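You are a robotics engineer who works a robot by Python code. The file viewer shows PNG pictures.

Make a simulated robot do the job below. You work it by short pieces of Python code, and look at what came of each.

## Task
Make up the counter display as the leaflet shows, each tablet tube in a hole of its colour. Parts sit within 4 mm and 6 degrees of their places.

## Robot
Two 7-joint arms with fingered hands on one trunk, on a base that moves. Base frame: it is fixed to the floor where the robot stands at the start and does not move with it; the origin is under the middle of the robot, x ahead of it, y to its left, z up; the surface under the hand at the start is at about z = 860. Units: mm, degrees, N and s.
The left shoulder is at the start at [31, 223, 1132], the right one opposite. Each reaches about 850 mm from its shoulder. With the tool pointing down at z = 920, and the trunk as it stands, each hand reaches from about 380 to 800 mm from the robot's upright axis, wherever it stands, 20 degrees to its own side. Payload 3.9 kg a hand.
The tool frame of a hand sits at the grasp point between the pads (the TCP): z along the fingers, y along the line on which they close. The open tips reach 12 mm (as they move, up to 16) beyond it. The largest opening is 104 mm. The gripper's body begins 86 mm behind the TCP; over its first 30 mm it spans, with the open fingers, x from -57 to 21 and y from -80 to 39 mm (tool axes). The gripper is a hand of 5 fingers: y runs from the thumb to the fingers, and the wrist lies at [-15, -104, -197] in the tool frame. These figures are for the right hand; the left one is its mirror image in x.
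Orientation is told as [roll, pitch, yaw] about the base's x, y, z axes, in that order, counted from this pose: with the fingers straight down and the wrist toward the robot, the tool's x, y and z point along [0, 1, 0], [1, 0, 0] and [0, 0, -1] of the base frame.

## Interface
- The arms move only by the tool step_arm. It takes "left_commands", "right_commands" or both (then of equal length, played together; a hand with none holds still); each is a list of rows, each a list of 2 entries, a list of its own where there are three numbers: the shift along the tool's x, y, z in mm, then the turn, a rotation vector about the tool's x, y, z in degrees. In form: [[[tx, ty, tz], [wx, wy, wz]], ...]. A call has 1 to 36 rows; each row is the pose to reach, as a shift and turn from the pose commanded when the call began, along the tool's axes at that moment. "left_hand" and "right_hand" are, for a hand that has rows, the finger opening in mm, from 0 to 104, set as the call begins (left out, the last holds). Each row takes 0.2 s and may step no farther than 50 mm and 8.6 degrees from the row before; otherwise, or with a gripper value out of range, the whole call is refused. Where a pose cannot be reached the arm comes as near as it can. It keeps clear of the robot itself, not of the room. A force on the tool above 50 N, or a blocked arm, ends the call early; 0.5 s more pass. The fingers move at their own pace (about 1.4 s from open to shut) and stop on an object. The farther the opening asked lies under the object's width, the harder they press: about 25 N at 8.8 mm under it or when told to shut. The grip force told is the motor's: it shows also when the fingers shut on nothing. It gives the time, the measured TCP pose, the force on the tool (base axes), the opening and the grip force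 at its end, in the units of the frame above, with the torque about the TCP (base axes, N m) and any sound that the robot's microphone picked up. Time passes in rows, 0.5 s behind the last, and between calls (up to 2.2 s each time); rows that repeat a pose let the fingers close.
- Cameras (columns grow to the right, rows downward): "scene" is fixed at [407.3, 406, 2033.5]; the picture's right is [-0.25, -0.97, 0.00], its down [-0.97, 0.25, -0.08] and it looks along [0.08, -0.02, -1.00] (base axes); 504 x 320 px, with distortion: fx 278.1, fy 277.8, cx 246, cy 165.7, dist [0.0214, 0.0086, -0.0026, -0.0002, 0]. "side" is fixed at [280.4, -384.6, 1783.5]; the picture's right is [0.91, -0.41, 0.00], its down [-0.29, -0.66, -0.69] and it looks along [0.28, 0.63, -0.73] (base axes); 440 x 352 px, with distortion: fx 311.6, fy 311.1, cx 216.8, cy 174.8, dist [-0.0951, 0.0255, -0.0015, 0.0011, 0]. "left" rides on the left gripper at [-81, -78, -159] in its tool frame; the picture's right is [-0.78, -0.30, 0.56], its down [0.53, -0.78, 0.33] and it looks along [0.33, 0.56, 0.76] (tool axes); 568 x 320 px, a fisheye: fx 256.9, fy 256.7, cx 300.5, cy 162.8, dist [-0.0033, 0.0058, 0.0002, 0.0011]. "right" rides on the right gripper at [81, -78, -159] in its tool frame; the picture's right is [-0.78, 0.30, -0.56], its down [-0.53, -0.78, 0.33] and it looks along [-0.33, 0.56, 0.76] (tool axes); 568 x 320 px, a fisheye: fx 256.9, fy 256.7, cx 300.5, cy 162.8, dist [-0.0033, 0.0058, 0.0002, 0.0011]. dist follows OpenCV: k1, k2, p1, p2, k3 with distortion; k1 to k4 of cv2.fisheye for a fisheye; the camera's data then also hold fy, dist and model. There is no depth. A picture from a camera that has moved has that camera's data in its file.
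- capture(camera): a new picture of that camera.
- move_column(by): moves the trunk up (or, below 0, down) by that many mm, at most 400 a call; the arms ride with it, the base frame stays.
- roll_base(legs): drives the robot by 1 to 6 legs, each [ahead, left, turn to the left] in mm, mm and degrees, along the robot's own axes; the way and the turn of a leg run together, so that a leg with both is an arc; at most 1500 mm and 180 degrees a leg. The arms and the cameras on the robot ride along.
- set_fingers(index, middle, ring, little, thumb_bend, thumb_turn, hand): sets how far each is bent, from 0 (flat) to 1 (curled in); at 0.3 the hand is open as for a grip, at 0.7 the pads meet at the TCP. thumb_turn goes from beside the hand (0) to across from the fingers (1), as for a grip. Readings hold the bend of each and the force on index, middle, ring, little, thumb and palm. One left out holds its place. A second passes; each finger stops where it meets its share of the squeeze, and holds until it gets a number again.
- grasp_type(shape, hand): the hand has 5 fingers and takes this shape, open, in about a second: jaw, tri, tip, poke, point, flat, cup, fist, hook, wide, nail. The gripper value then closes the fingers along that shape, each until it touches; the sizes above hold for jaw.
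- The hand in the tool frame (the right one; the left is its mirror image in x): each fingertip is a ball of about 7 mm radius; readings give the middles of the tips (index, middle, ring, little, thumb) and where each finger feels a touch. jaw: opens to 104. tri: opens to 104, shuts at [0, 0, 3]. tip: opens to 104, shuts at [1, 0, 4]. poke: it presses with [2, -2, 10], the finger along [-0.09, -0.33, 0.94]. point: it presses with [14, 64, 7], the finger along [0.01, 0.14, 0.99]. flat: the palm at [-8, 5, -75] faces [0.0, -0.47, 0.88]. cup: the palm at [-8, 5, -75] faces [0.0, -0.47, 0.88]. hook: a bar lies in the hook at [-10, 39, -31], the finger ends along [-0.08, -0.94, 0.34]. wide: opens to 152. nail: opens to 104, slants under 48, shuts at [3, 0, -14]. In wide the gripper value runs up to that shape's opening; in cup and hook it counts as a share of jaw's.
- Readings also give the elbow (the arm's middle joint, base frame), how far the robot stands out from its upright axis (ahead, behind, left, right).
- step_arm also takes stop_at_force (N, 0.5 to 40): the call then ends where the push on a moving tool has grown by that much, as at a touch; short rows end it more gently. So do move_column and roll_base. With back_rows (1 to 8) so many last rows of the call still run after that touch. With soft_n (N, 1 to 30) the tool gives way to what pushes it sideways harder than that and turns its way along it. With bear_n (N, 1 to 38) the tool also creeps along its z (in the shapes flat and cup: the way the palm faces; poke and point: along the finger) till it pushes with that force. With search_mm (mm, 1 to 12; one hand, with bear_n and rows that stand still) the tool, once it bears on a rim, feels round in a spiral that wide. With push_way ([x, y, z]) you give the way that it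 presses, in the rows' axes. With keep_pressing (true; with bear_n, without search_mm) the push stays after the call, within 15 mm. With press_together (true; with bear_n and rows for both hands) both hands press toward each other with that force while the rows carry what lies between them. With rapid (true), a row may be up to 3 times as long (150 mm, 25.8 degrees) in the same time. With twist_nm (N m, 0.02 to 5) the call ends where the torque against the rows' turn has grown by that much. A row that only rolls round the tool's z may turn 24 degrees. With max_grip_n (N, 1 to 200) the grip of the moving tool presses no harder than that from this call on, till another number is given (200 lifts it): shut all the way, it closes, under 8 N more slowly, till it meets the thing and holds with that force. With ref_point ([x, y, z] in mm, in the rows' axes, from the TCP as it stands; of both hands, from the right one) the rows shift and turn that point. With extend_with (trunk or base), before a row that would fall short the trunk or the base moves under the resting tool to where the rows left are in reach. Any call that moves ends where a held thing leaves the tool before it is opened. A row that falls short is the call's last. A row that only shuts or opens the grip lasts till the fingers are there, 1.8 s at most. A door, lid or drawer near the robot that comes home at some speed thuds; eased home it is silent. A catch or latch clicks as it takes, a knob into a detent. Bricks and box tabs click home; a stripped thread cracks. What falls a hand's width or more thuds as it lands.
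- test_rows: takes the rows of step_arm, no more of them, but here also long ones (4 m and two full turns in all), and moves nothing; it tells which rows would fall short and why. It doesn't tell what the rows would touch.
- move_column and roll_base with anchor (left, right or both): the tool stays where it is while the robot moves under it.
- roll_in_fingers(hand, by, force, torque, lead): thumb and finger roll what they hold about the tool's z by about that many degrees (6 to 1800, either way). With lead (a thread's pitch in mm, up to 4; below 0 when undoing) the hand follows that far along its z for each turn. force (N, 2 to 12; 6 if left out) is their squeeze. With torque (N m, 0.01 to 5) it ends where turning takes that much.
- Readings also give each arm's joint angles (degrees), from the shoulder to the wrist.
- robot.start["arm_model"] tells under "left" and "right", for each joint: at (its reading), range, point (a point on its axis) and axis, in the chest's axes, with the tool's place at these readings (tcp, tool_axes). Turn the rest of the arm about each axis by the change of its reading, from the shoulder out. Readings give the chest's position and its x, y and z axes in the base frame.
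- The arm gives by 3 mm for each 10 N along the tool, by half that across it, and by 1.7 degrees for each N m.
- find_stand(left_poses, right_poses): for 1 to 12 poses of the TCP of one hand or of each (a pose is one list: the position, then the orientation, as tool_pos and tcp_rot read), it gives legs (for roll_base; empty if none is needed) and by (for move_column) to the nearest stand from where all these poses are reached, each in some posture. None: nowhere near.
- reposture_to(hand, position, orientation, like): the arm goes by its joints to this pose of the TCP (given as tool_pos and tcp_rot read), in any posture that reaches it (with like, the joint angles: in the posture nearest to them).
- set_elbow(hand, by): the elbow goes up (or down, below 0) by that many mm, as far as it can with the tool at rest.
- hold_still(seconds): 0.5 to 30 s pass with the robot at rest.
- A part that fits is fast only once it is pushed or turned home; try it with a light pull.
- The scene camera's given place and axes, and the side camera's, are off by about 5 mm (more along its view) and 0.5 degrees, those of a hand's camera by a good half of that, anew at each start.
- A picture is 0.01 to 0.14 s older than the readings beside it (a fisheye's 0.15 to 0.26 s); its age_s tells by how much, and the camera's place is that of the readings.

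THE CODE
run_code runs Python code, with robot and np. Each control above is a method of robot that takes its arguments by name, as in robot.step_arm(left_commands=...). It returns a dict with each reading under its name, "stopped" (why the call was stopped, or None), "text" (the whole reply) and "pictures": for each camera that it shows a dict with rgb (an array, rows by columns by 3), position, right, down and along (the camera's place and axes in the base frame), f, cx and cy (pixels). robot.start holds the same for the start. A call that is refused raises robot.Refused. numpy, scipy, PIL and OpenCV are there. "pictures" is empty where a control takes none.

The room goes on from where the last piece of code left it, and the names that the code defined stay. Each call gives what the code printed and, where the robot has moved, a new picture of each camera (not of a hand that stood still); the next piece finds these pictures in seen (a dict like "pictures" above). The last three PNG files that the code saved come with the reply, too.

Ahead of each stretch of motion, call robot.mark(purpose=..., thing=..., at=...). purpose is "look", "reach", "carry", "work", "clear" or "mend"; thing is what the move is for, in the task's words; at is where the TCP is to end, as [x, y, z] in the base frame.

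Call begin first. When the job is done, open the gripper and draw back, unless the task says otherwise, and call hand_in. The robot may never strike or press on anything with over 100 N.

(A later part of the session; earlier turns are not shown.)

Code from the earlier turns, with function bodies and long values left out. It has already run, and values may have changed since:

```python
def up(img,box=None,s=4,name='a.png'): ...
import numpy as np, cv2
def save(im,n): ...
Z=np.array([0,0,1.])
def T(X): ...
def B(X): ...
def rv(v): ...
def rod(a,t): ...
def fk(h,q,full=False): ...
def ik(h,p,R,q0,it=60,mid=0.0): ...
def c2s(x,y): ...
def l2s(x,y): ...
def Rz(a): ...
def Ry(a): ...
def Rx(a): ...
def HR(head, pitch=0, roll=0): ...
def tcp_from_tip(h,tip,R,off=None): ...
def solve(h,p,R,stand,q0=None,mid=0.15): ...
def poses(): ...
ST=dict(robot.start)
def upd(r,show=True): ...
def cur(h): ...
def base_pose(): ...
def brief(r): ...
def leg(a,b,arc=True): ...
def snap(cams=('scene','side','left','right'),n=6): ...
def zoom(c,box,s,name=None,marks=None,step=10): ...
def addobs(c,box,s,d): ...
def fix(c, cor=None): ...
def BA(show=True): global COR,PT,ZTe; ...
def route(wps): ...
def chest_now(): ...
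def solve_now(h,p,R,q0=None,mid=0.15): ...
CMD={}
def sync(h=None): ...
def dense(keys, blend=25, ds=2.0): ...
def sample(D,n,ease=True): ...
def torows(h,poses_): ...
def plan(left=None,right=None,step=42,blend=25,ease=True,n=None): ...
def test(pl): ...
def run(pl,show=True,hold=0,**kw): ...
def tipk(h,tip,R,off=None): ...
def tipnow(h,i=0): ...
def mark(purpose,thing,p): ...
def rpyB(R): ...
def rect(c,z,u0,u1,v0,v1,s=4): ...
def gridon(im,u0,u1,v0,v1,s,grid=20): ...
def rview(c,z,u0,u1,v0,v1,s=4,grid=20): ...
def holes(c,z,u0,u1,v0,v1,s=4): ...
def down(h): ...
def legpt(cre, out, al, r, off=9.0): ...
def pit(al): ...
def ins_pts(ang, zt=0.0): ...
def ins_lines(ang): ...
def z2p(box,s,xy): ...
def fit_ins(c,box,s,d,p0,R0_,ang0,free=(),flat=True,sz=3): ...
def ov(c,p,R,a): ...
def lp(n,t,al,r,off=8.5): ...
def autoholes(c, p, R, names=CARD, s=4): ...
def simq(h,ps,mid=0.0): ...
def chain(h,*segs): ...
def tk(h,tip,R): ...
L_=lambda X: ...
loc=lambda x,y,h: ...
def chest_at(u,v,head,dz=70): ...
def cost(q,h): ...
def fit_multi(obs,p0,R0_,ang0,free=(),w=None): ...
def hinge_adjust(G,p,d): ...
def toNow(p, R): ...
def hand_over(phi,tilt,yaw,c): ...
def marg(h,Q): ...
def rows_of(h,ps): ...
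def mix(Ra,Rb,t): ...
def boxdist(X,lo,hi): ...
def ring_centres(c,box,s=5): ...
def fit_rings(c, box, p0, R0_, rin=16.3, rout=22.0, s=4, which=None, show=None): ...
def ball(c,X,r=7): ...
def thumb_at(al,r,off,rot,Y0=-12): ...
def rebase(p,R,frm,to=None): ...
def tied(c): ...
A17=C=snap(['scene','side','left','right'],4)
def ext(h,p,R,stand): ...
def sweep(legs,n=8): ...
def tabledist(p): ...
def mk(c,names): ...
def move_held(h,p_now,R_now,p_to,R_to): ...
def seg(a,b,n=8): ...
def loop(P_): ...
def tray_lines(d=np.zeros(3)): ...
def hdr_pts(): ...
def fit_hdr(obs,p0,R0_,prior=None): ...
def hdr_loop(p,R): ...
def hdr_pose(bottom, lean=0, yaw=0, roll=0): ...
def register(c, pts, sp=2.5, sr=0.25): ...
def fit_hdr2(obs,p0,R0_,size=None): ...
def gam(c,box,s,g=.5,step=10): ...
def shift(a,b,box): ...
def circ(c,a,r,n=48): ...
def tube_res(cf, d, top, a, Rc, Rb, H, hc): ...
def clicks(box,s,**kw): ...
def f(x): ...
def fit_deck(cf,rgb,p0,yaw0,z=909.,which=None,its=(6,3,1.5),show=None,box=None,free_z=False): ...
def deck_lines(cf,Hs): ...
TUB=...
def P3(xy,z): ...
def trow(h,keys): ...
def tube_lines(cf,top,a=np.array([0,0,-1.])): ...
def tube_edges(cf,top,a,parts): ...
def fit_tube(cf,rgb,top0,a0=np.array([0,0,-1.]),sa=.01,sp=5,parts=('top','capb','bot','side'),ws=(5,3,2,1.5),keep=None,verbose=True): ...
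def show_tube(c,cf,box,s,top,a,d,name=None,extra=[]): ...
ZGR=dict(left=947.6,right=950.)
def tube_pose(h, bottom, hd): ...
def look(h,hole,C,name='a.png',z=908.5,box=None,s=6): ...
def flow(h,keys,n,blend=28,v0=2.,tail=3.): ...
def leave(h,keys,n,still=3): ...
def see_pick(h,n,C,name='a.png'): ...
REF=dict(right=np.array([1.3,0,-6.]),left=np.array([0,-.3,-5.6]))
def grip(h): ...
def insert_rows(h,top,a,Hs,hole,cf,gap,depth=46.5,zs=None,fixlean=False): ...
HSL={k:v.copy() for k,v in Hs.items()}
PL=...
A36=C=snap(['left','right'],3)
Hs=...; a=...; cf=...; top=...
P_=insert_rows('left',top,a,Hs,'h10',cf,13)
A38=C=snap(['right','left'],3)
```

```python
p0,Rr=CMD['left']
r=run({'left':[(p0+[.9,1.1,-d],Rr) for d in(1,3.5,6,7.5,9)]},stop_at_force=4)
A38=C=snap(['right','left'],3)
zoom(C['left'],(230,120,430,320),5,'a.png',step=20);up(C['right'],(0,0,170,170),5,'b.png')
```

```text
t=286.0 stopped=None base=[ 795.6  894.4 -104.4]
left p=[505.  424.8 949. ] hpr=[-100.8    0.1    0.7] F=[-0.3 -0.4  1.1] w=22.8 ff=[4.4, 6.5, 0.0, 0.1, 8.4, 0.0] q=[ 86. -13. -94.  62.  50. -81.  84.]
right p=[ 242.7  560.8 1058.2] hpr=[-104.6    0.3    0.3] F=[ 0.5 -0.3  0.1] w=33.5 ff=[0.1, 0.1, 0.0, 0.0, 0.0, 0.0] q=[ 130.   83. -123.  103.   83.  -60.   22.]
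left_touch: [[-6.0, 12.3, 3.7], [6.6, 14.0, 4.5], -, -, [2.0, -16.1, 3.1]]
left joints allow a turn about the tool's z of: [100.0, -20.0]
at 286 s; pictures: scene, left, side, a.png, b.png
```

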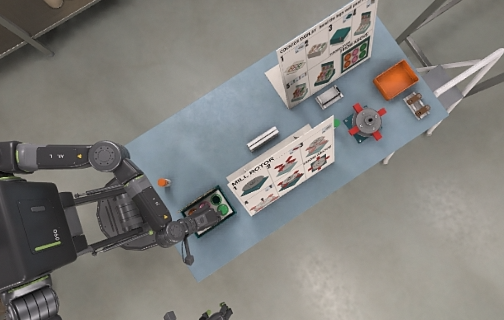

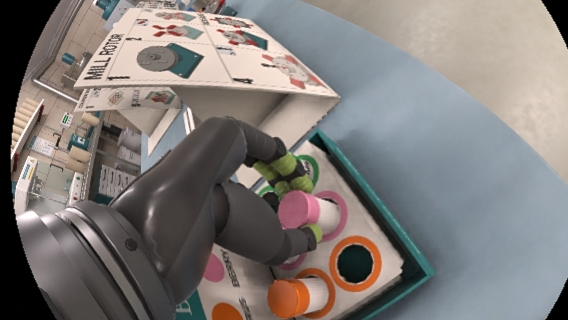

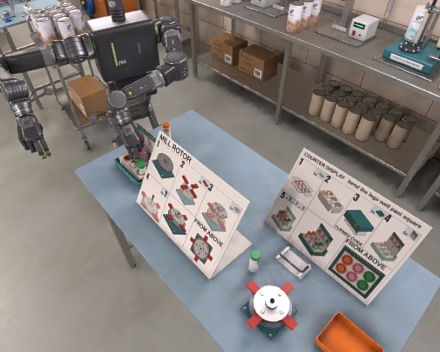

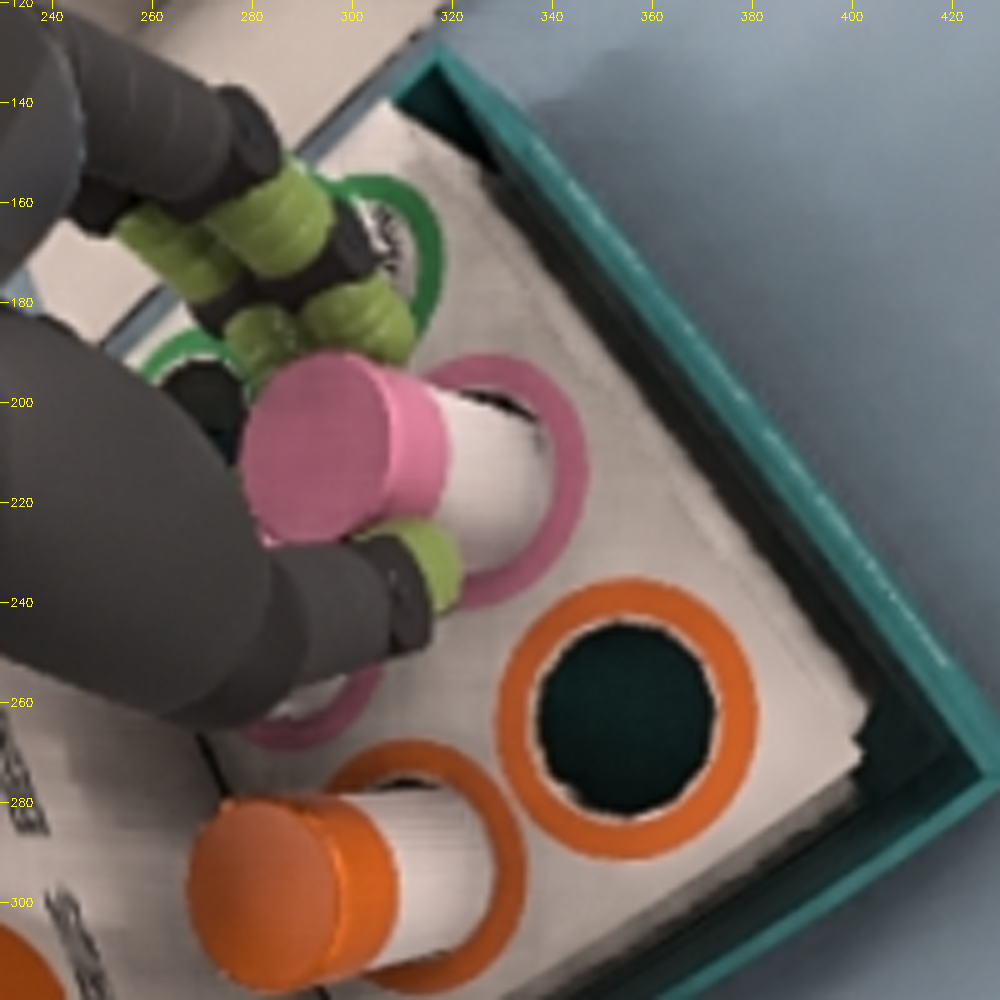

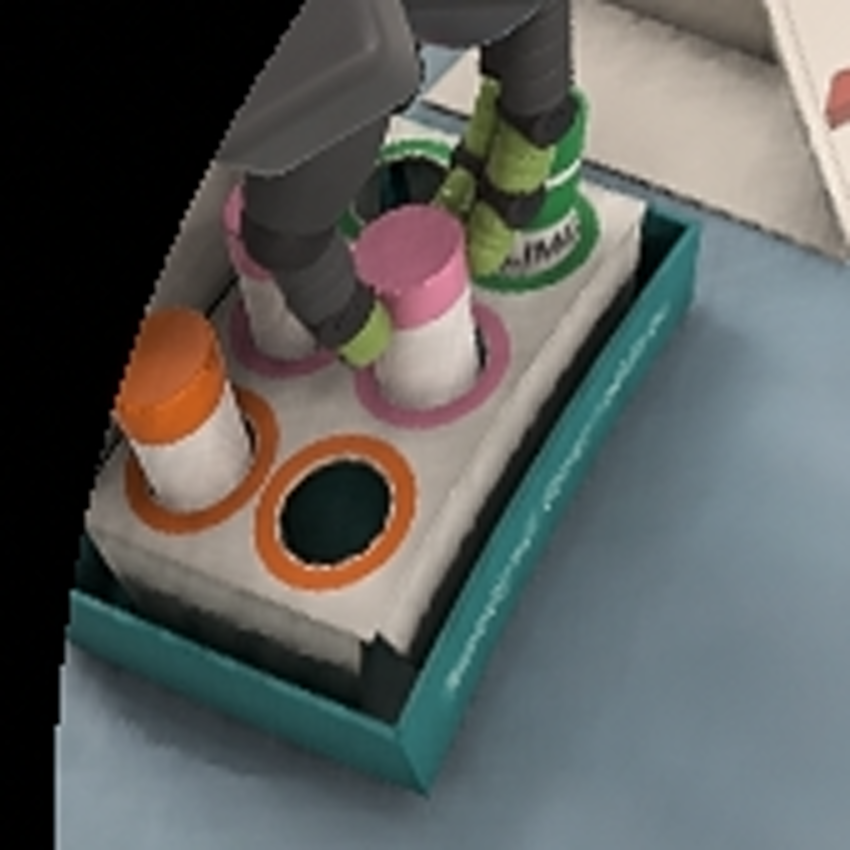

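```python
p0,Rr=CM=CMD['left']
PL=[(p0+np.array(d,float),Rr) for d in[(.3,1.5,0),(.5,3,.5),(.5,3.2,2),(.5,3.2,6),(.5,3,14),(.5,3,28)]]
CMD['left']=PL[-1]
PL+=flow('left',[(P3((508,432),1075),HR(257)),(P3((640,490),1080),HR(250)),(P3((720,508),1030),HR(246)),(P3(TUB['orange1'],1000),HR(245))],12);CMD['left']=CM
test({'left':PL});print([p.round().tolist() for p,R in PL[5:]])
mark('reach','orange tube',P3(TUB['orange1'],948))
r=run({'left':PL[:9]},left_hand=33,show=False)
CMD['left']=PL[8]
PL2=flow('left',[(P3((530,440),1078),HR(256)),(P3((640,490),1080),HR(250)),(P3((720,508),1030),HR(246)),(P3(TUB['orange1'],995),HR(245)),(P3(TUB['orange1'],948),HR(245))],12)
r=run({'left':PL2},left_hand=52,hold=1)
A39=C=snap(['left','right','scene'],4)
see_pick('left','orange1',C);up(C['right'],(0,0,170,170),5,'b.png');up(A36['right'],(0,0,170,170),5,'c.png')
```

```text
18 rows: every row is in reach
left fingertips at the last pose, as now bent (base frame): [[512.0, 702.0, 997.0], [527.0, 698.0, 996.0], [546.0, 720.0, 1066.0], [558.0, 718.0, 1071.0], [523.0, 739.0, 997.0]]
[[504.0, 430.0, 976.0], [505.0, 430.0, 1000.0], [507.0, 431.0, 1036.0], [513.0, 434.0, 1067.0], [538.0, 445.0, 1076.0], [571.0, 460.0, 1077.0], [604.0, 474.0, 1079.0], [637.0, 488.0, 1077.0], [667.0, 496.0, 1063.0], [697.0, 503.0, 1044.0], [718.0, 507.0, 1024.0], [725.0, 508.0, 1007.0], [726.0, 508.0, 1000.0]]
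t=291.6 stopped=None base=[ 795.6  894.4 -104.4]
left p=[728.7 506.7 948.7] hpr=[-114.8   -0.1    0.3] F=[-0.1 -0.8  0.5] w=48.1 ff=[0.1, 0.1, 0.0, 0.0, 0.1, 0.1] q=[ 85.  29. -95. 126.  43. -85.  90.]
right p=[ 242.8  561.1 1058.3] hpr=[-104.6    0.3    0.3] F=[-0.7  0.1 -0.2] w=33.5 ff=[0.0, 0.0, 0.0, 0.0, 0.0, 0.0] q=[ 130.   83. -123.  103.   83.  -60.   22.]
left joints allow a turn about the tool's z of: [240.0, -90.0]
tube top [725.6 508.5 952.8] bottom [725.8 508.8 862.9] n 76 med px 0.03
left top in tool [-3.5 -0.4 -4.2] [-0.   -0.01  1.  ]
at 292 s; pictures: scene, left, side, a.png, b.png, c.png
```

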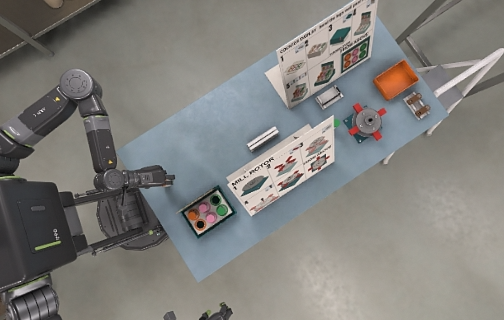

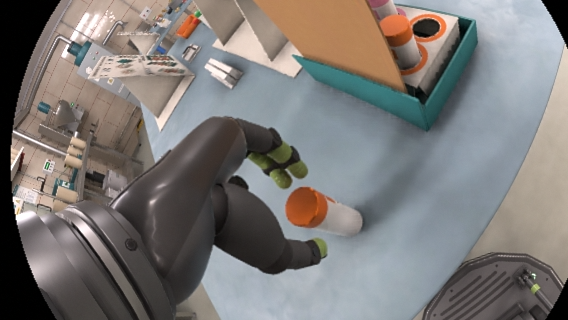

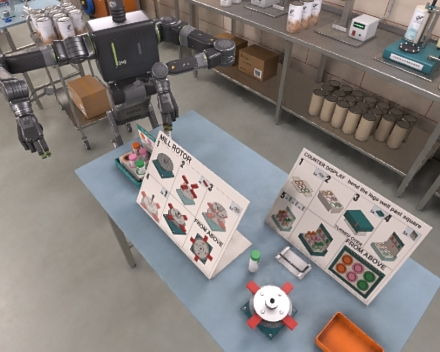

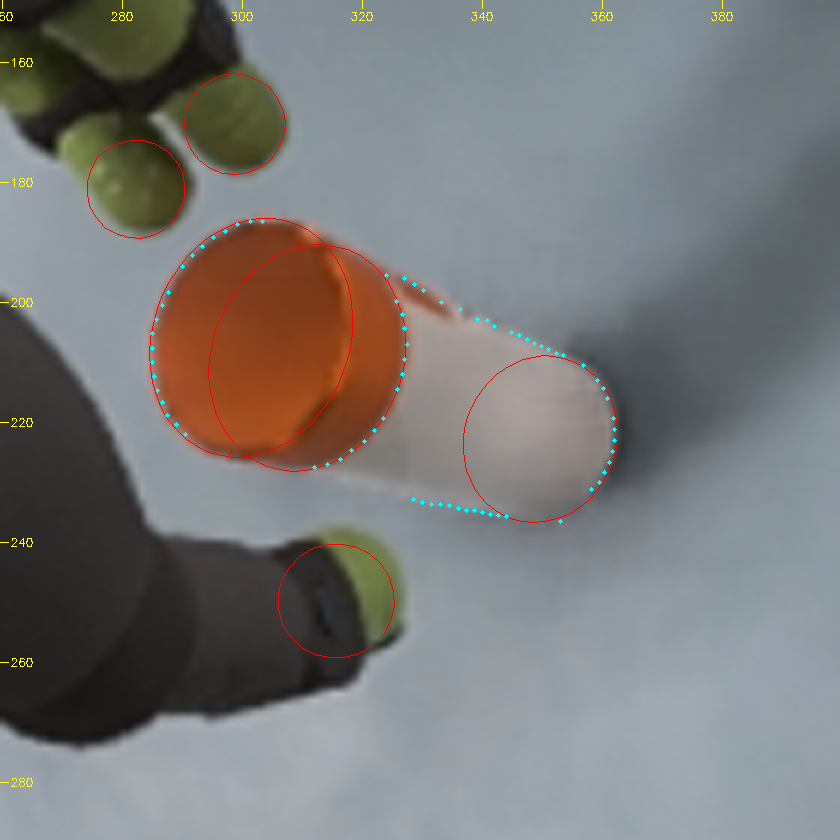

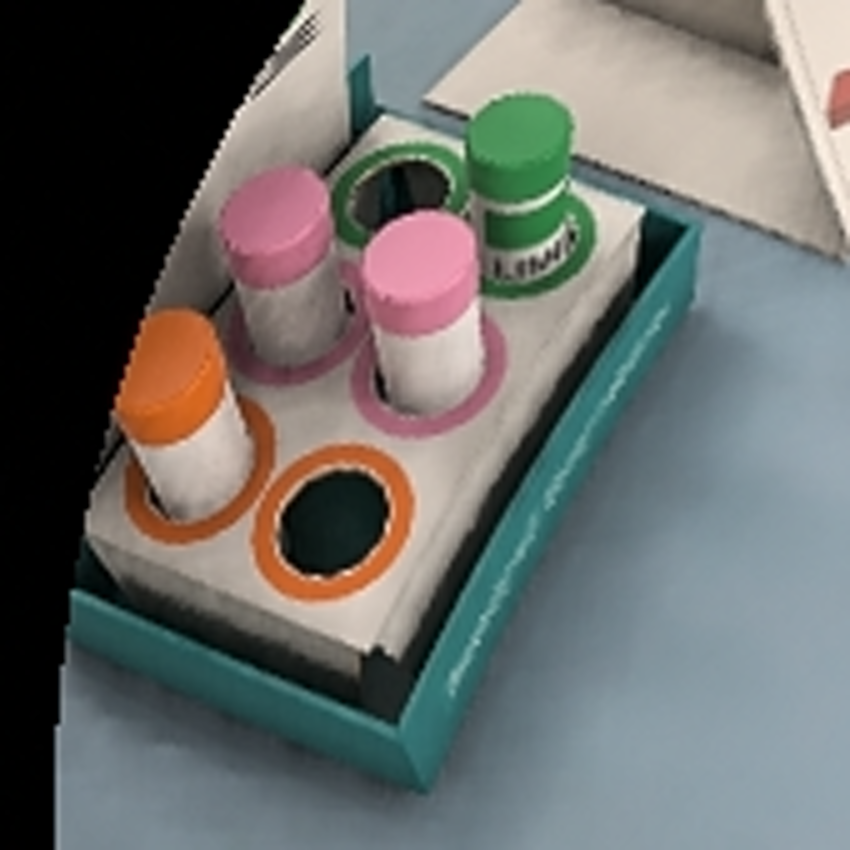

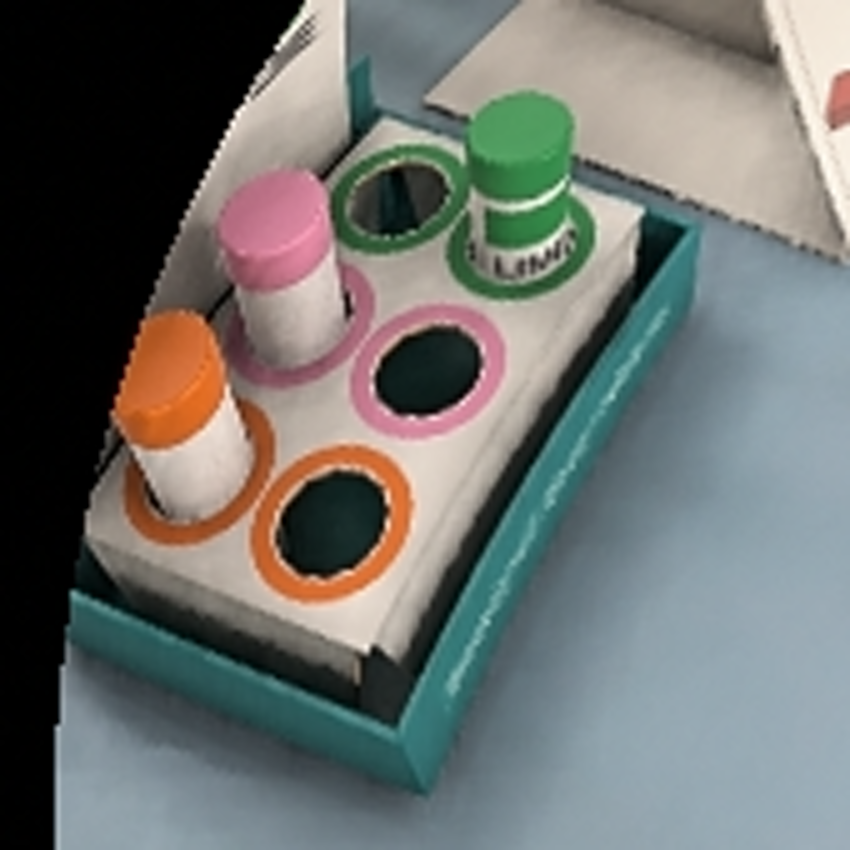

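```python
REF['left']=np.array([-.8,0,-2.5]);REF['right']=np.array([1.,0,-3.])
if grip('left'):
    pL,RL=CMD['left'];kend=tube_pose('left',HSL['h00']*[1,1,0]+[-1,0,922],233)
    kl=[(pL+Z*40,RL),(P3((680,565),1035),HR(242)),(P3((570,575),1042),HR(237)),(kend[0]+[0,45,32],kend[1]),(kend[0]+[0,3,22],kend[1]),kend]
    pl=plan(left=kl,step=30,blend=22);test(pl)
    print([p.round().tolist() for p,R in pl['left']])
    mark('carry','orange tube',kend[0]-Z*56)
    r=run(pl,hold=2)
    A40=C=snap(['left'],4)
    top,a,Hs,cf=look('left','h00',C);print('gap by arm',cur('left')[0][2]-ZGR['left']-47.5)
```

```text
left 24.4 [5.8, 5.2, 0.0, 0.1, 11.1, 0.0] [724.9 507.5 950.2]
tube top [722.7 506.5 954.7] bottom [726.2 507.5 864.8] n 73 med px 0.17
top in tool [-1.6  1.8 -4.5] [ 0.03 -0.03  1.  ]
15 rows: every row is in reach
left fingertips at the last pose, as now bent (base frame): [[310.0, 602.0, 1004.0], [327.0, 597.0, 1004.0], [352.0, 618.0, 1070.0], [363.0, 615.0, 1075.0], [330.0, 637.0, 1003.0]]
[[724.0, 510.0, 959.0], [723.0, 511.0, 981.0], [713.0, 524.0, 1001.0], [698.0, 543.0, 1017.0], [681.0, 560.0, 1031.0], [656.0, 567.0, 1037.0], [627.0, 570.0, 1038.0], [598.0, 572.0, 1040.0], [570.0, 571.0, 1042.0], [546.0, 556.0, 1041.0], [524.0, 537.0, 1040.0], [510.0, 515.0, 1037.0], [509.0, 490.0, 1028.0], [509.0, 481.0, 1014.0], [509.0, 480.0, 1007.0]]
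t=297.1 stopped=None base=[ 795.6  894.4 -104.4]
left p=[ 508.2  478.1 1005.4] hpr=[-127.    -1.5   -1.5] F=[-0.1 -0.7 -1.5] w=24.5 ff=[7.0, 5.0, 0.1, 0.0, 11.3, 0.0] q=[ 90.  -3. -89.  83.  54. -74.  69.]
right p=[ 242.5  560.8 1058.1] hpr=[-104.6    0.3    0.3] F=[ 0.  -0.5  0.1] w=33.5 ff=[0.0, 0.1, 0.0, 0.0, 0.0, 0.1] q=[ 130.   83. -123.  103.   83.  -60.   22.]
left_mean force: [-0.2, 0.01, -0.86]
left_touch: [[-7.5, 16.0, 3.6], [5.6, 14.5, 2.8], -, -, [-0.9, -13.6, 2.8]]
right_mean force: [-0.39, 0.22, -0.19]
left joints allow a turn about the tool's z of: [110.0, -50.0]
tube top [ 506.2  478.6 1011.2] bottom [505.3 479.6 921.3] n 73 med px 0.06
in tool [-2.   1.  -5.7] [ 0.01 -0.03  1.  ] before [-1.6  1.8 -4.5] [ 0.03 -0.03  1.  ]
deck [529.23 426.9   -0.15  -0.42  23.39] n 53 med mm 0.19
bottom-hole [ 0.1  0.5 13.2] lean deg [-0.6  0.7] view [ 0.04 -0.47]
gap by arm 7.699999999999932
at 297 s; pictures: scene, left, side, a.png
```

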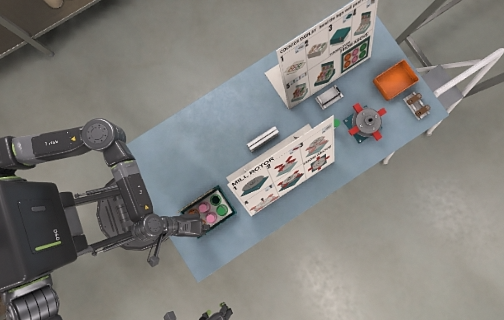

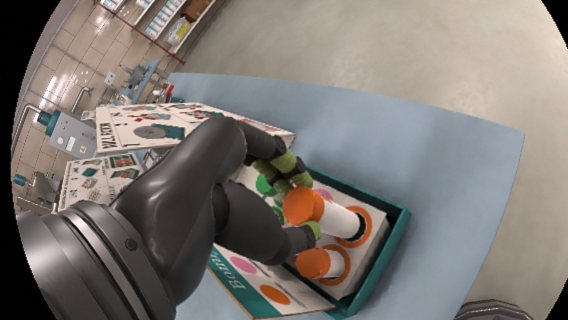

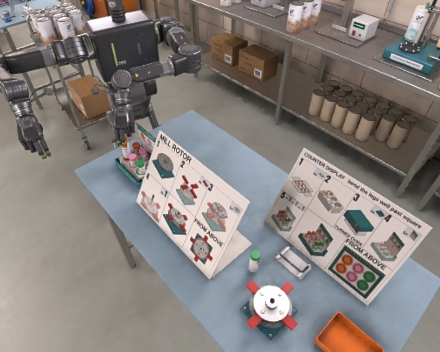

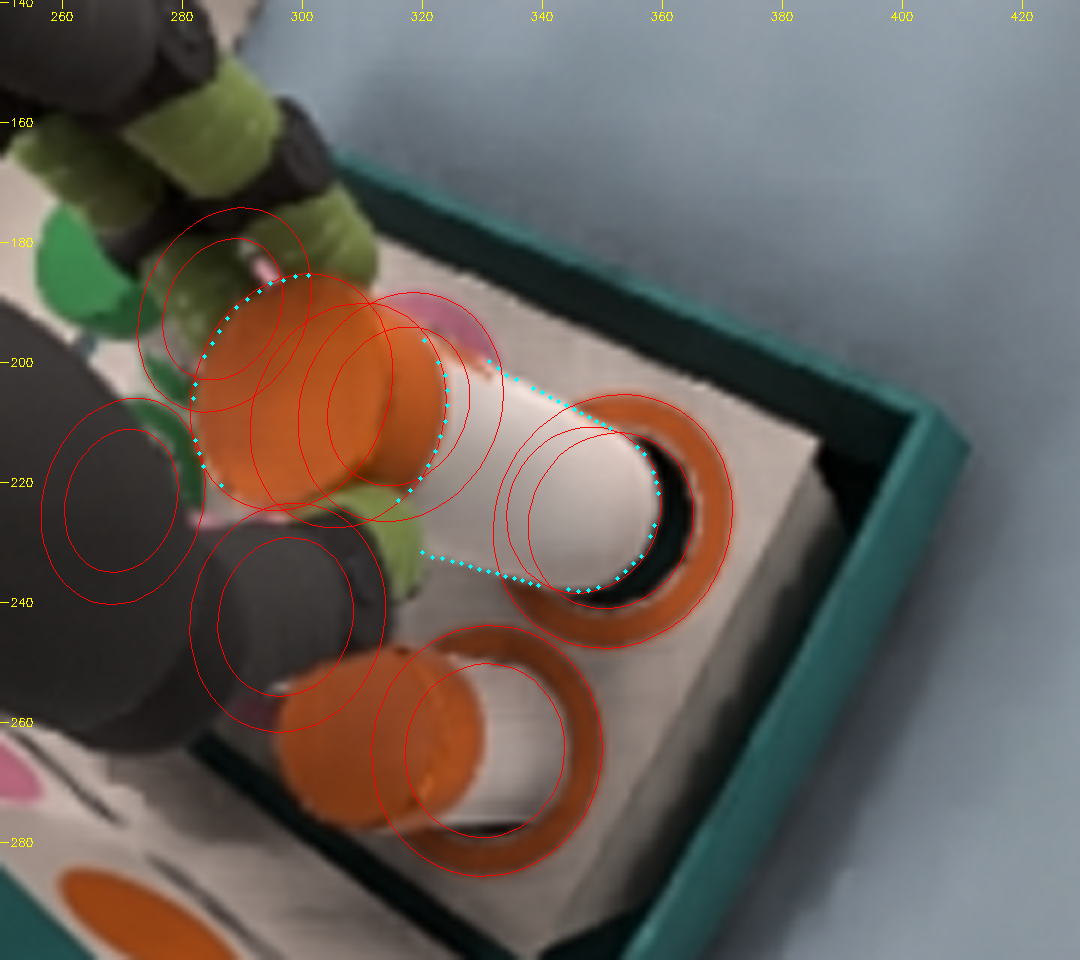

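```python
P_=insert_rows('left',top,a,Hs,'h00',cf,8.7,depth=45.5);P_=P_[:-2]+P_[-1:];print(CMD['left'][0].round(1),P_[1][0].round(1),P_[-1][0].round(1));test({'left':P_})
r=run({'left':P_},stop_at_force=3.5)
A41=C=snap(['right','left'],3)
zoom(C['left'],(230,120,430,320),5,'a.png',step=20);up(C['right'],(0,0,170,170),5,'b.png')
```

```text
offset [ 0.2 -1.7  8.7]
[ 508.7  479.7 1007.3] [ 508.4  481.4 1003.6] [508.4 481.4 953.1]
17 rows: every row is in reach
left fingertips at the last pose, as now bent (base frame): [[309.0, 604.0, 949.0], [326.0, 598.0, 949.0], [351.0, 617.0, 1017.0], [363.0, 616.0, 1023.0], [330.0, 638.0, 949.0]]
t=301.0 stopped=None base=[ 795.6  894.4 -104.4]
left p=[507.1 480.  953.7] hpr=[-127.    -1.5   -1.5] F=[ 1.   0.3 -0.8] w=24.5 ff=[6.2, 5.1, 0.1, 0.1, 10.4, 0.0] q=[ 85.  -3. -93.  82.  48. -70.  72.]
right p=[ 242.6  560.7 1057.8] hpr=[-104.6    0.3    0.3] F=[-1.1 -0.4  0.1] w=33.5 ff=[0.1, 0.0, 0.1, 0.0, 0.0, 0.0] q=[ 130.   83. -123.  103.   83.  -60.   22.]
left_touch: [[-5.8, 15.1, 3.9], [5.9, 15.6, 2.8], -, -, [-1.0, -14.0, 2.8]]
left joints allow a turn about the tool's z of: [110.0, -50.0]
at 301 s; pictures: scene, left, side, a.png, b.png
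```

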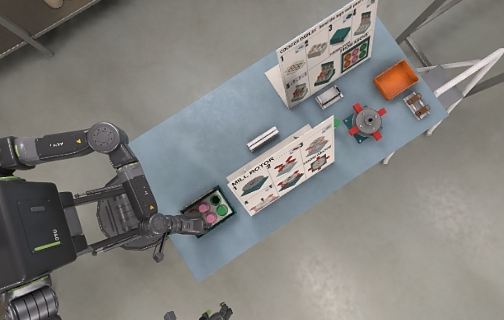

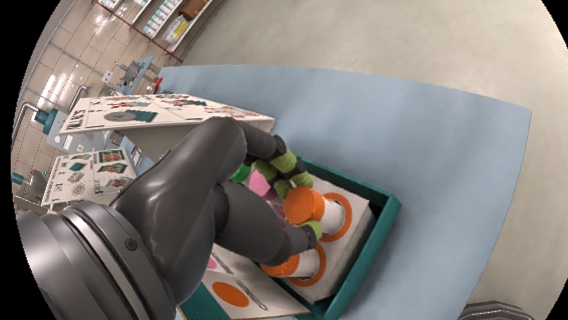

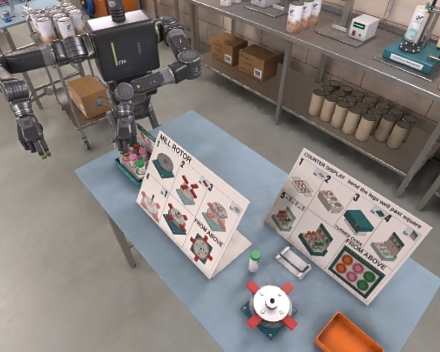

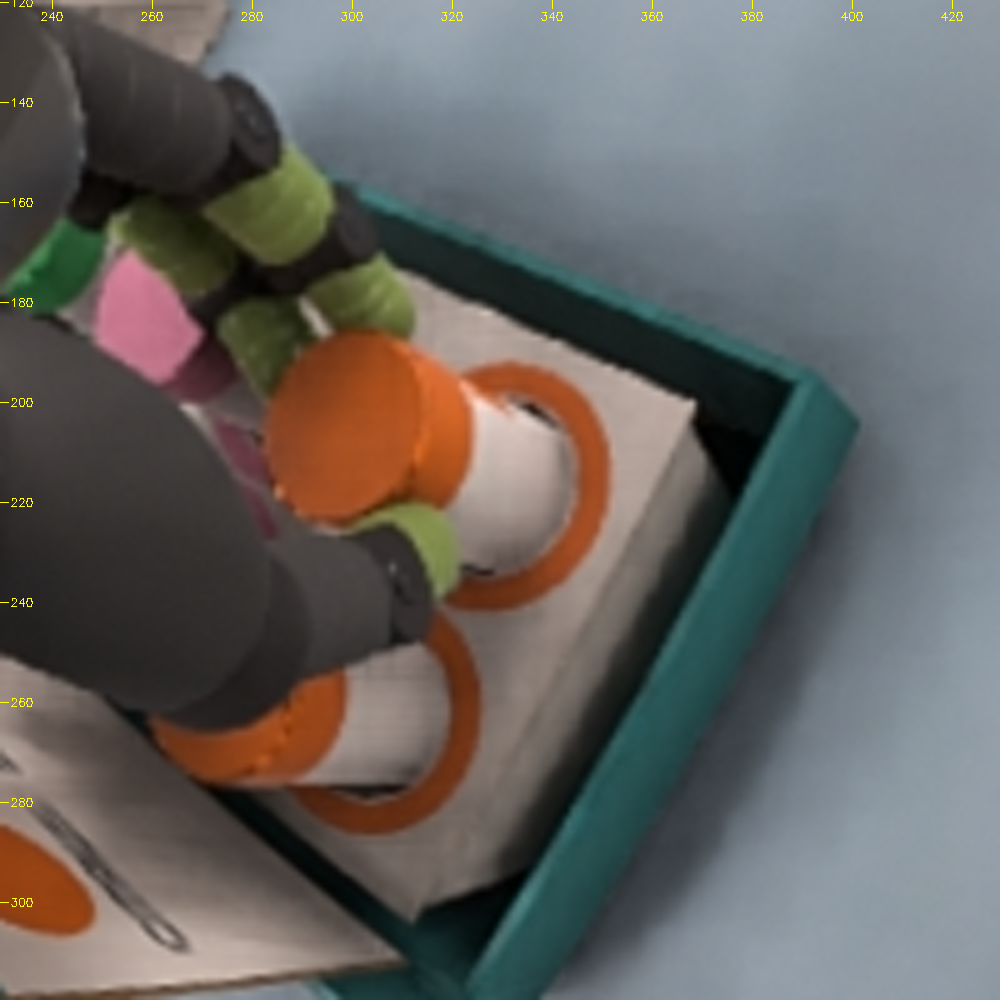

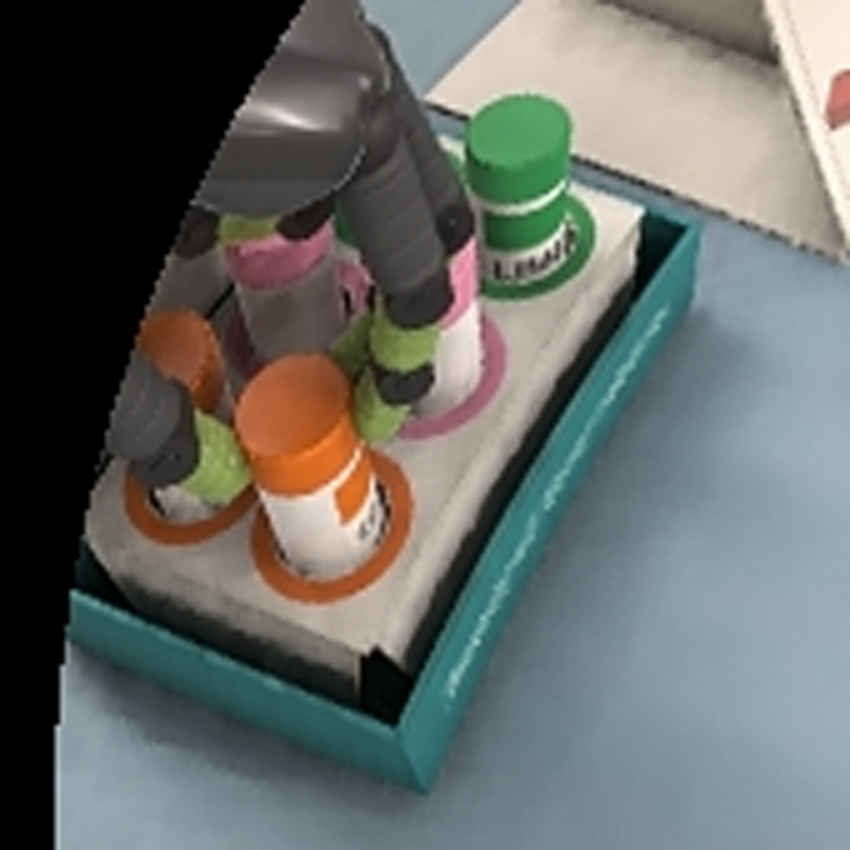

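```python
ROLL=6
print(HR(292,0,ROLL)[:,2],HR(292,0,-ROLL)[:,2])
g2=TUB['green2'];hg=HSL['h21']
out=[]
for v in(330,380,430,480):
  for hd in(-25,-15,-5,5):
    st=(25,v,hd,70)
    rs=[ext('right',p,R,st) for p,R in[(P3(g2,950),HR(345,0,ROLL)),(P3(g2,1050),HR(345,0,ROLL)),(P3(hg,955),HR(294,0,ROLL)),(P3(hg,1060),HR(294,0,ROLL))]]
    sc_=[round(min(m,q[3]-15)-10*e) for q,e,m in rs];out.append((min(sc_),v,hd,sc_,rs[0][0].round(),rs[2][0].round()))
out.sort(key=lambda x:-x[0])
for o in out[:8]: print(o)
```

```text
[ 0.1   0.04 -0.99] [-0.1  -0.04 -0.99]
(7, 380, 5, [63, 51, 8, 7], array([ 39.,  83., -41.,  78.,  82., -48.,  16.]), array([  90.,    6.,  -99.,   77.,   64., -107.,  142.]))
(7, 430, -5, [40, 41, 7, 9], array([ 58.,  60., -41.,  55.,  73., -59.,  -3.]), array([  85.,    2.,  -91.,   75.,   53., -108.,  131.]))
(7, 480, -5, [20, 21, 7, 10], array([ 66.,  54., -38.,  35.,  74., -61., -19.]), array([  85.,   11.,  -91.,   81.,   52., -108.,  130.]))
(6, 330, -5, [56, 44, 6, 7], array([ 54.,  64., -46.,  79.,  65., -59.,  22.]), array([  81.,  -16.,  -86.,   54.,   46., -109.,  127.]))
(6, 380, -5, [53, 44, 6, 8], array([ 55.,  63., -44.,  68.,  70., -59.,  10.]), array([  84.,   -6.,  -90.,   66.,   52., -109.,  131.]))
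(6, 430, -15, [23, 25, 6, 8], array([ 70.,  41., -44.,  39.,  68., -61., -11.]), array([  78.,  -11.,  -81.,   63.,   38., -109.,  119.]))
(4, 330, 5, [57, 50, 4, 5], array([ 39.,  83., -43.,  87.,  74., -49.,  28.]), array([  85.,   -2.,  -92.,   67.,   57., -111.,  138.]))
(4, 430, 5, [50, 49, 4, 7], array([ 39.,  80., -37.,  65.,  87., -51.,   2.]), array([  85.,   15.,  -92.,   85.,   56., -111.,  139.]))
at 301 s; pictures: none, as the robot has not moved
```

```python
for st in[(25,420,-5),(25,400,-12),(25,450,-10),(25,380,3)]:
  for pt in(0,-5):
    for hp in(294,):
        ks_=[(P3((480,-187),1030),HR(340,pt,ROLL)),(P3(g2,1000),HR(340,pt,ROLL)),(P3(g2,950),HR(340,pt,ROLL)),(P3(g2,1010),HR(340,pt,ROLL)),(P3((420,-170),1050),HR(335,pt,ROLL)),(P3((410,100),1060),HR(320,pt,ROLL)),(P3((420,340),1065),HR(305,pt,ROLL)),(P3(hg,1065),HR(hp,pt,ROLL)),(P3(hg,1005),HR(hp,pt,ROLL)),(P3(hg,953),HR(hp,pt,ROLL)),(P3(hg,1030),HR(hp,pt,ROLL)),(P3((380,380),1060),HR(320,0,0))]
        print(st,pt,end=' ');trow('right',[rebase(p,R,st) for p,R in ks_])
```

```text
(25, 420, -5) 0 right right hand would fall short: row 7, 8, 9, 10, 11, 12 (row 7: the arm would meet the other arm; short by 149.0 mm and 9.0 degrees; the last pose is in reach with the trunk moved by -150.0 mm; with extend_with the robot looks for a place from which the rows are in reach)
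(25, 420, -5) -5 right right hand would fall short: row 7, 8, 9, 10, 11, 12 (row 7: the arm would meet the other arm; short by 154.0 mm and 10.0 degrees; the last pose is in reach with the trunk moved by -150.0 mm; with extend_with the robot looks for a place from which the rows are in reach)
(25, 400, -12) 0 right right hand would fall short: row 7, 8, 9, 10, 11, 12 (row 7: the arm would meet the other arm; short by 214.0 mm and 13.0 degrees; the last pose is in reach with the trunk moved by 50.0 mm; with extend_with the robot looks for a place from which the rows are in reach)
(25, 400, -12) -5 right right hand would fall short: row 7, 8, 9, 10, 11, 12 (row 7: the arm would meet the other arm; short by 217.0 mm and 14.0 degrees; the last pose is in reach with the trunk moved by 50.0 mm; with extend_with the robot looks for a place from which the rows are in reach)
(25, 450, -10) 0 right right hand would fall short: row 7, 8, 9, 10, 11, 12 (row 7: the arm would meet the other arm; short by 155.0 mm and 10.0 degrees; the last pose is in reach with the trunk moved by -150.0 mm; with extend_with the robot looks for a place from which the rows are in reach)
(25, 450, -10) -5 right right hand would fall short: row 7, 8, 9, 10, 11, 12 (row 7: the arm would meet the other arm; short by 158.0 mm and 10.0 degrees; the last pose is in reach with the trunk moved by -150.0 mm; with extend_with the robot looks for a place from which the rows are in reach)
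(25, 380, 3) 0 right right hand would fall short: row 7, 8, 9, 10, 11, 12 (row 7: the arm would meet the other arm; short by 128.0 mm and 8.0 degrees; the last pose is in reach with the trunk moved by -150.0 mm; with extend_with the robot looks for a place from which the rows are in reach)
(25, 380, 3) -5 right right hand would fall short: row 7, 8, 9, 10, 11, 12 (row 7: the arm would meet the other arm; short by 130.0 mm and 8.0 degrees; the last pose is in reach with the trunk moved by -150.0 mm; with extend_with the robot looks for a place from which the rows are in reach)
at 301 s; pictures: scene, side
```

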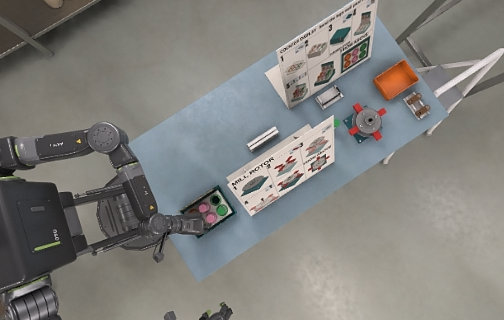

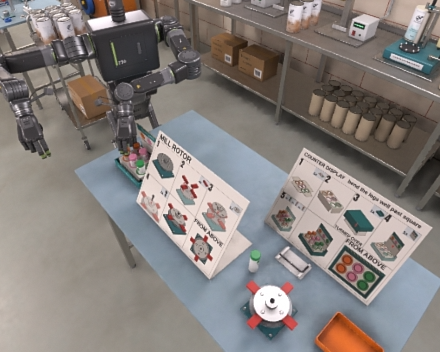

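```python
SF=(25,420,-5)
pk=rebase([385,715,1080],HR(-5),SF);print(pk[0])
PL=leave('left',[(P3((515,495),1075),HR(235)),(P3((780,500),1085),HR(248)),pk],19)
test({'left':PL})
mark('clear','orange tube',pk[0])
r=run({'left':PL},left_hand=38)
A42=C=snap(['right','left','scene','side'],4)
up(C['right'],(0,0,170,170),5,'b.png');zoom(C['scene'],(170,175,250,250),12,'a.png')
for st in[(25,420,-5),(25,400,-12),(25,450,-10),(25,380,3)]:
  for pt in(0,-5):
    for hp in(294,):
        ks_=[(P3((480,-187),1030),HR(340,pt,ROLL)),(P3(g2,1000),HR(340,pt,ROLL)),(P3(g2,950),HR(340,pt,ROLL)),(P3(g2,1010),HR(340,pt,ROLL)),(P3((420,-170),1050),HR(335,pt,ROLL)),(P3((410,100),1060),HR(320,pt,ROLL)),(P3((420,340),1065),HR(305,pt,ROLL)),(P3(hg,1065),HR(hp,pt,ROLL)),(P3(hg,1005),HR(hp,pt,ROLL)),(P3(hg,953),HR(hp,pt,ROLL)),(P3(hg,1030),HR(hp,pt,ROLL)),(P3((380,380),1060),HR(320,0,0))]
        print(st,pt,end=' ');trow('right',[rebase(p,R,st) for p,R in ks_])
```

```text
[1028.19  491.26 1080.  ]
25 rows: every row is in reach
left fingertips at the last pose, as now bent (base frame): [[804.0, 780.0, 1077.0], [821.0, 782.0, 1077.0], [836.0, 806.0, 1146.0], [848.0, 809.0, 1152.0], [810.0, 820.0, 1078.0]]
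t=308.0 stopped=None base=[ 795.6  894.4 -104.4]
left p=[1027.5  488.8 1080.5] hpr=[-104.4   -0.1    0.1] F=[ 0.6 -0.2  0.4] w=36.5 ff=[0.0, 0.0, 0.1, 0.0, 0.1, 0.1] q=[ 94.  91. -74. 140.  76. -78.  50.]
right p=[ 243.8  561.2 1058.6] hpr=[-104.6    0.2    0.2] F=[0.  0.3 0.2] w=33.5 ff=[0.1, 0.1, 0.0, 0.0, 0.1, 0.0] q=[ 130.   83. -123.  103.   83.  -60.   22.]
left joints allow a turn about the tool's z of: [220.0, -120.0]
(25, 420, -5) 0 right every row is in reach
(25, 420, -5) -5 right every row is in reach
(25, 400, -12) 0 right every row is in reach
(25, 400, -12) -5 right every row is in reach
(25, 450, -10) 0 right every row is in reach
(25, 450, -10) -5 right every row is in reach
(25, 380, 3) 0 right every row is in reach
(25, 380, 3) -5 right every row is in reach
at 308 s; pictures: scene, left, side, b.png, a.png
```

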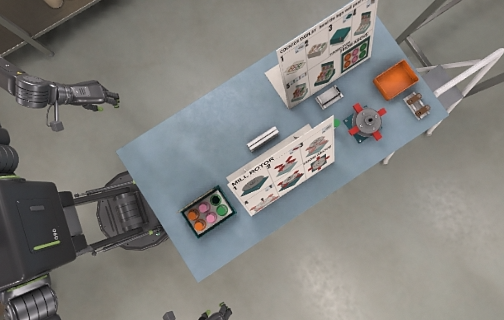

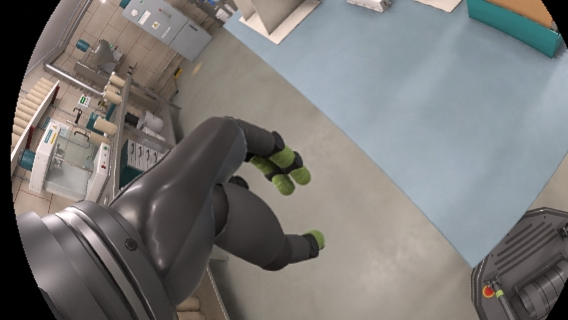

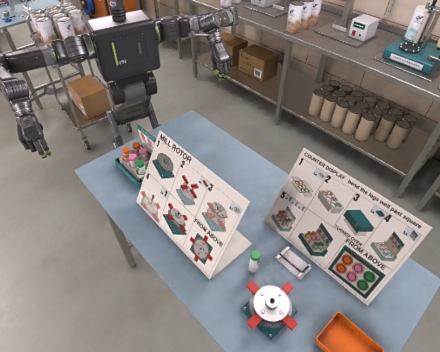

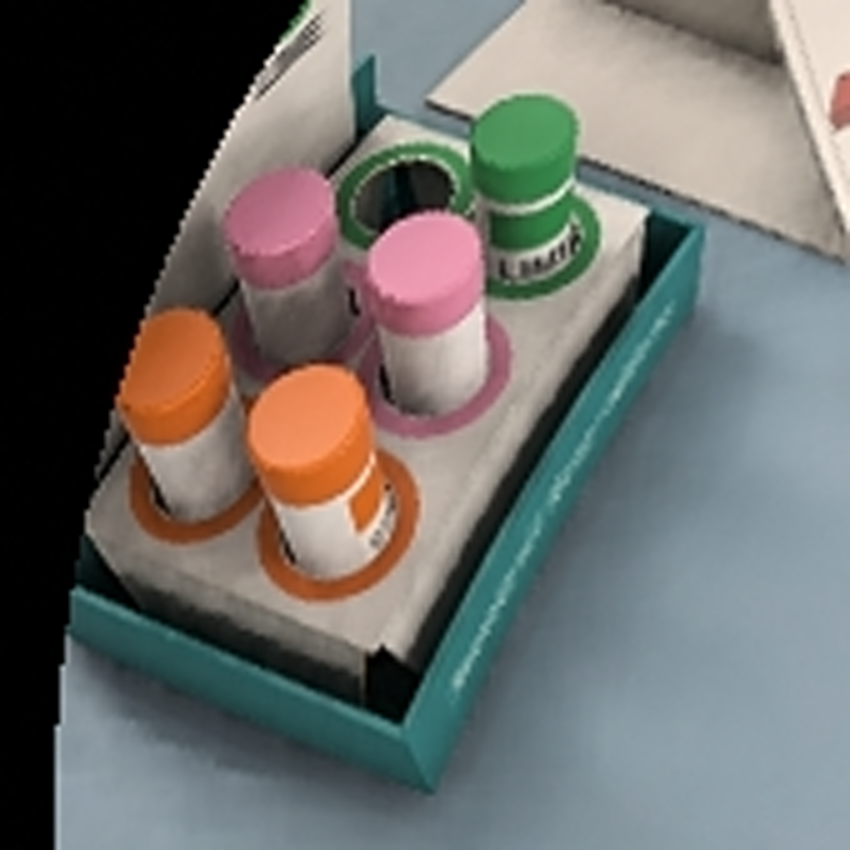

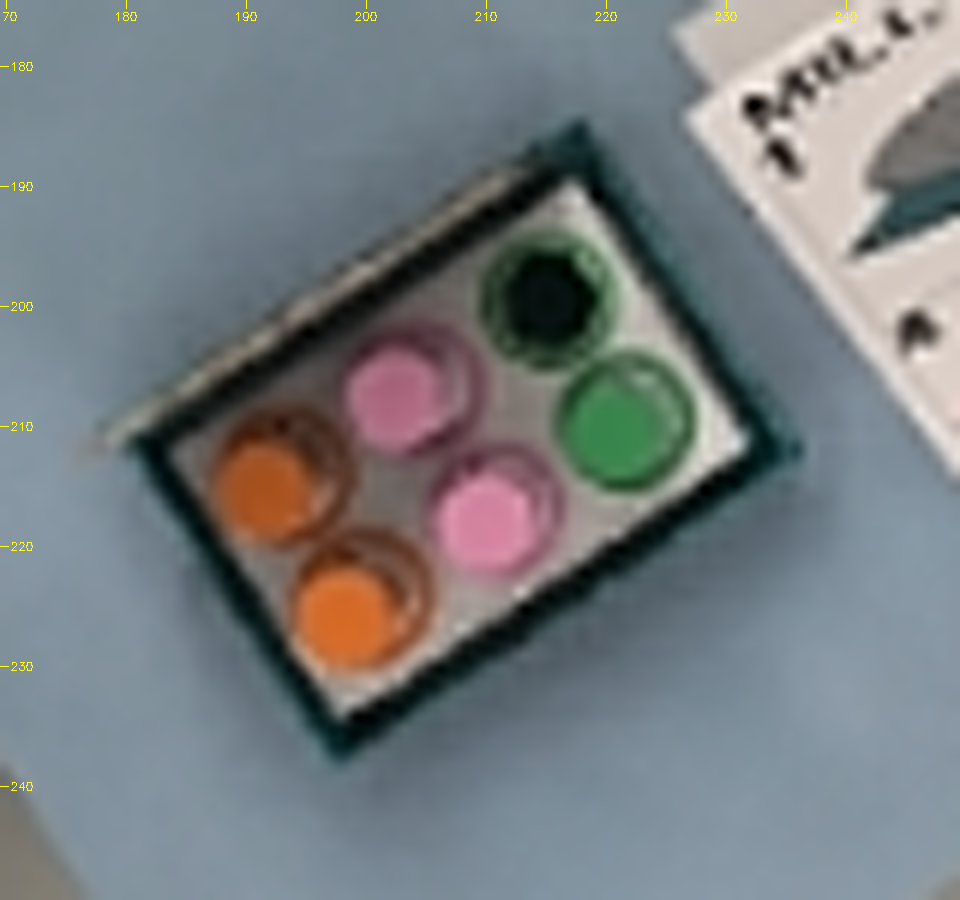

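```python
SF=(20,420,352)
L=route([(345,925,288),(70,765,322),SF]);print(L,ST['stands out'])
b0=base_pose()
for s_ in sweep(L,5):
    pl_,_=rebase(cur('left')[0],np.eye(3),b0,s_);pr_,_=rebase(cur('right')[0],np.eye(3),b0,s_);er_,_=rebase(T(ST['right_elbow']),np.eye(3),b0,s_)
    print(s_.round(),round(tabledist(s_)),pl_.round(),pr_.round(),er_.round())
save(np.hstack([rview(A42['right'],0,-1600,500,-900,1500,.3,200),rview(A17['left'],0,-1600,500,-900,1500,.3,200)]),'a.png')
save(np.hstack([rview(A42['scene'],0,-1600,500,-900,1500,.3,200),rview(A40['left'],0,-1600,500,-900,1500,.3,200)]),'b.png')
```

```text
[[-45.5, -455.4, 32.4], [-27.1, -321.7, 34.0], [89.8, -341.0, 30.0]] [523.0, 357.0, 618.0, 610.0]
[708. 921. -98.] 295 [ 984.  544. 1080.] [ 197.  527. 1059.] [ 162.  933. 1230.]
[618. 937. -91.] 311 [ 935.  594. 1080.] [ 155.  489. 1059.] [  74.  887. 1230.]
[527. 943. -85.] 317 [ 880.  638. 1080.] [ 117.  446. 1059.] [  -8.  832. 1230.]
[435. 939. -78.] 313 [ 821.  676. 1080.] [  85.  398. 1059.] [ -84.  769. 1230.]
[345. 925. -72.] 299 [ 758.  707. 1080.] [  58.  348. 1059.] [-152.  697. 1230.]
[283. 906. -65.] 282 [ 719.  739. 1080.] [  66.  299. 1059.] [-183.  621. 1230.]
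[224. 881. -58.] 269 [ 677.  766. 1080.] [  80.  252. 1059.] [-205.  542. 1230.]
[168. 848. -52.] 264 [ 632.  788. 1080.] [ 100.  207. 1059.] [-218.  461. 1230.]
[117. 809. -45.] 266 [ 584.  804. 1080.] [ 125.  165. 1059.] [-221.  379. 1230.]
[ 70. 765. -38.] 277 [ 535.  815. 1080.] [ 155.  126. 1059.] [-214.  298. 1230.]
[ 46. 698. -32.] 274 [ 503.  797. 1080.] [ 197.   72. 1059.] [-188.  205. 1230.]
[ 29. 630. -26.] 281 [ 473.  776. 1080.] [ 244.   23. 1059.] [-152.  114. 1230.]
[ 19. 560. -20.] 291 [ 445.  752. 1080.] [ 296.  -21. 1059.] [-107.   29. 1230.]
[ 16. 490. -14.] 294 [ 420.  725. 1080.] [ 353.  -60. 1059.] [ -54.  -52. 1230.]
[ 20. 420.  -8.] 290 [ 398.  695. 1081.] [ 413.  -92. 1059.] [   8. -127. 1230.]
at 308 s; pictures: a.png, b.png
```

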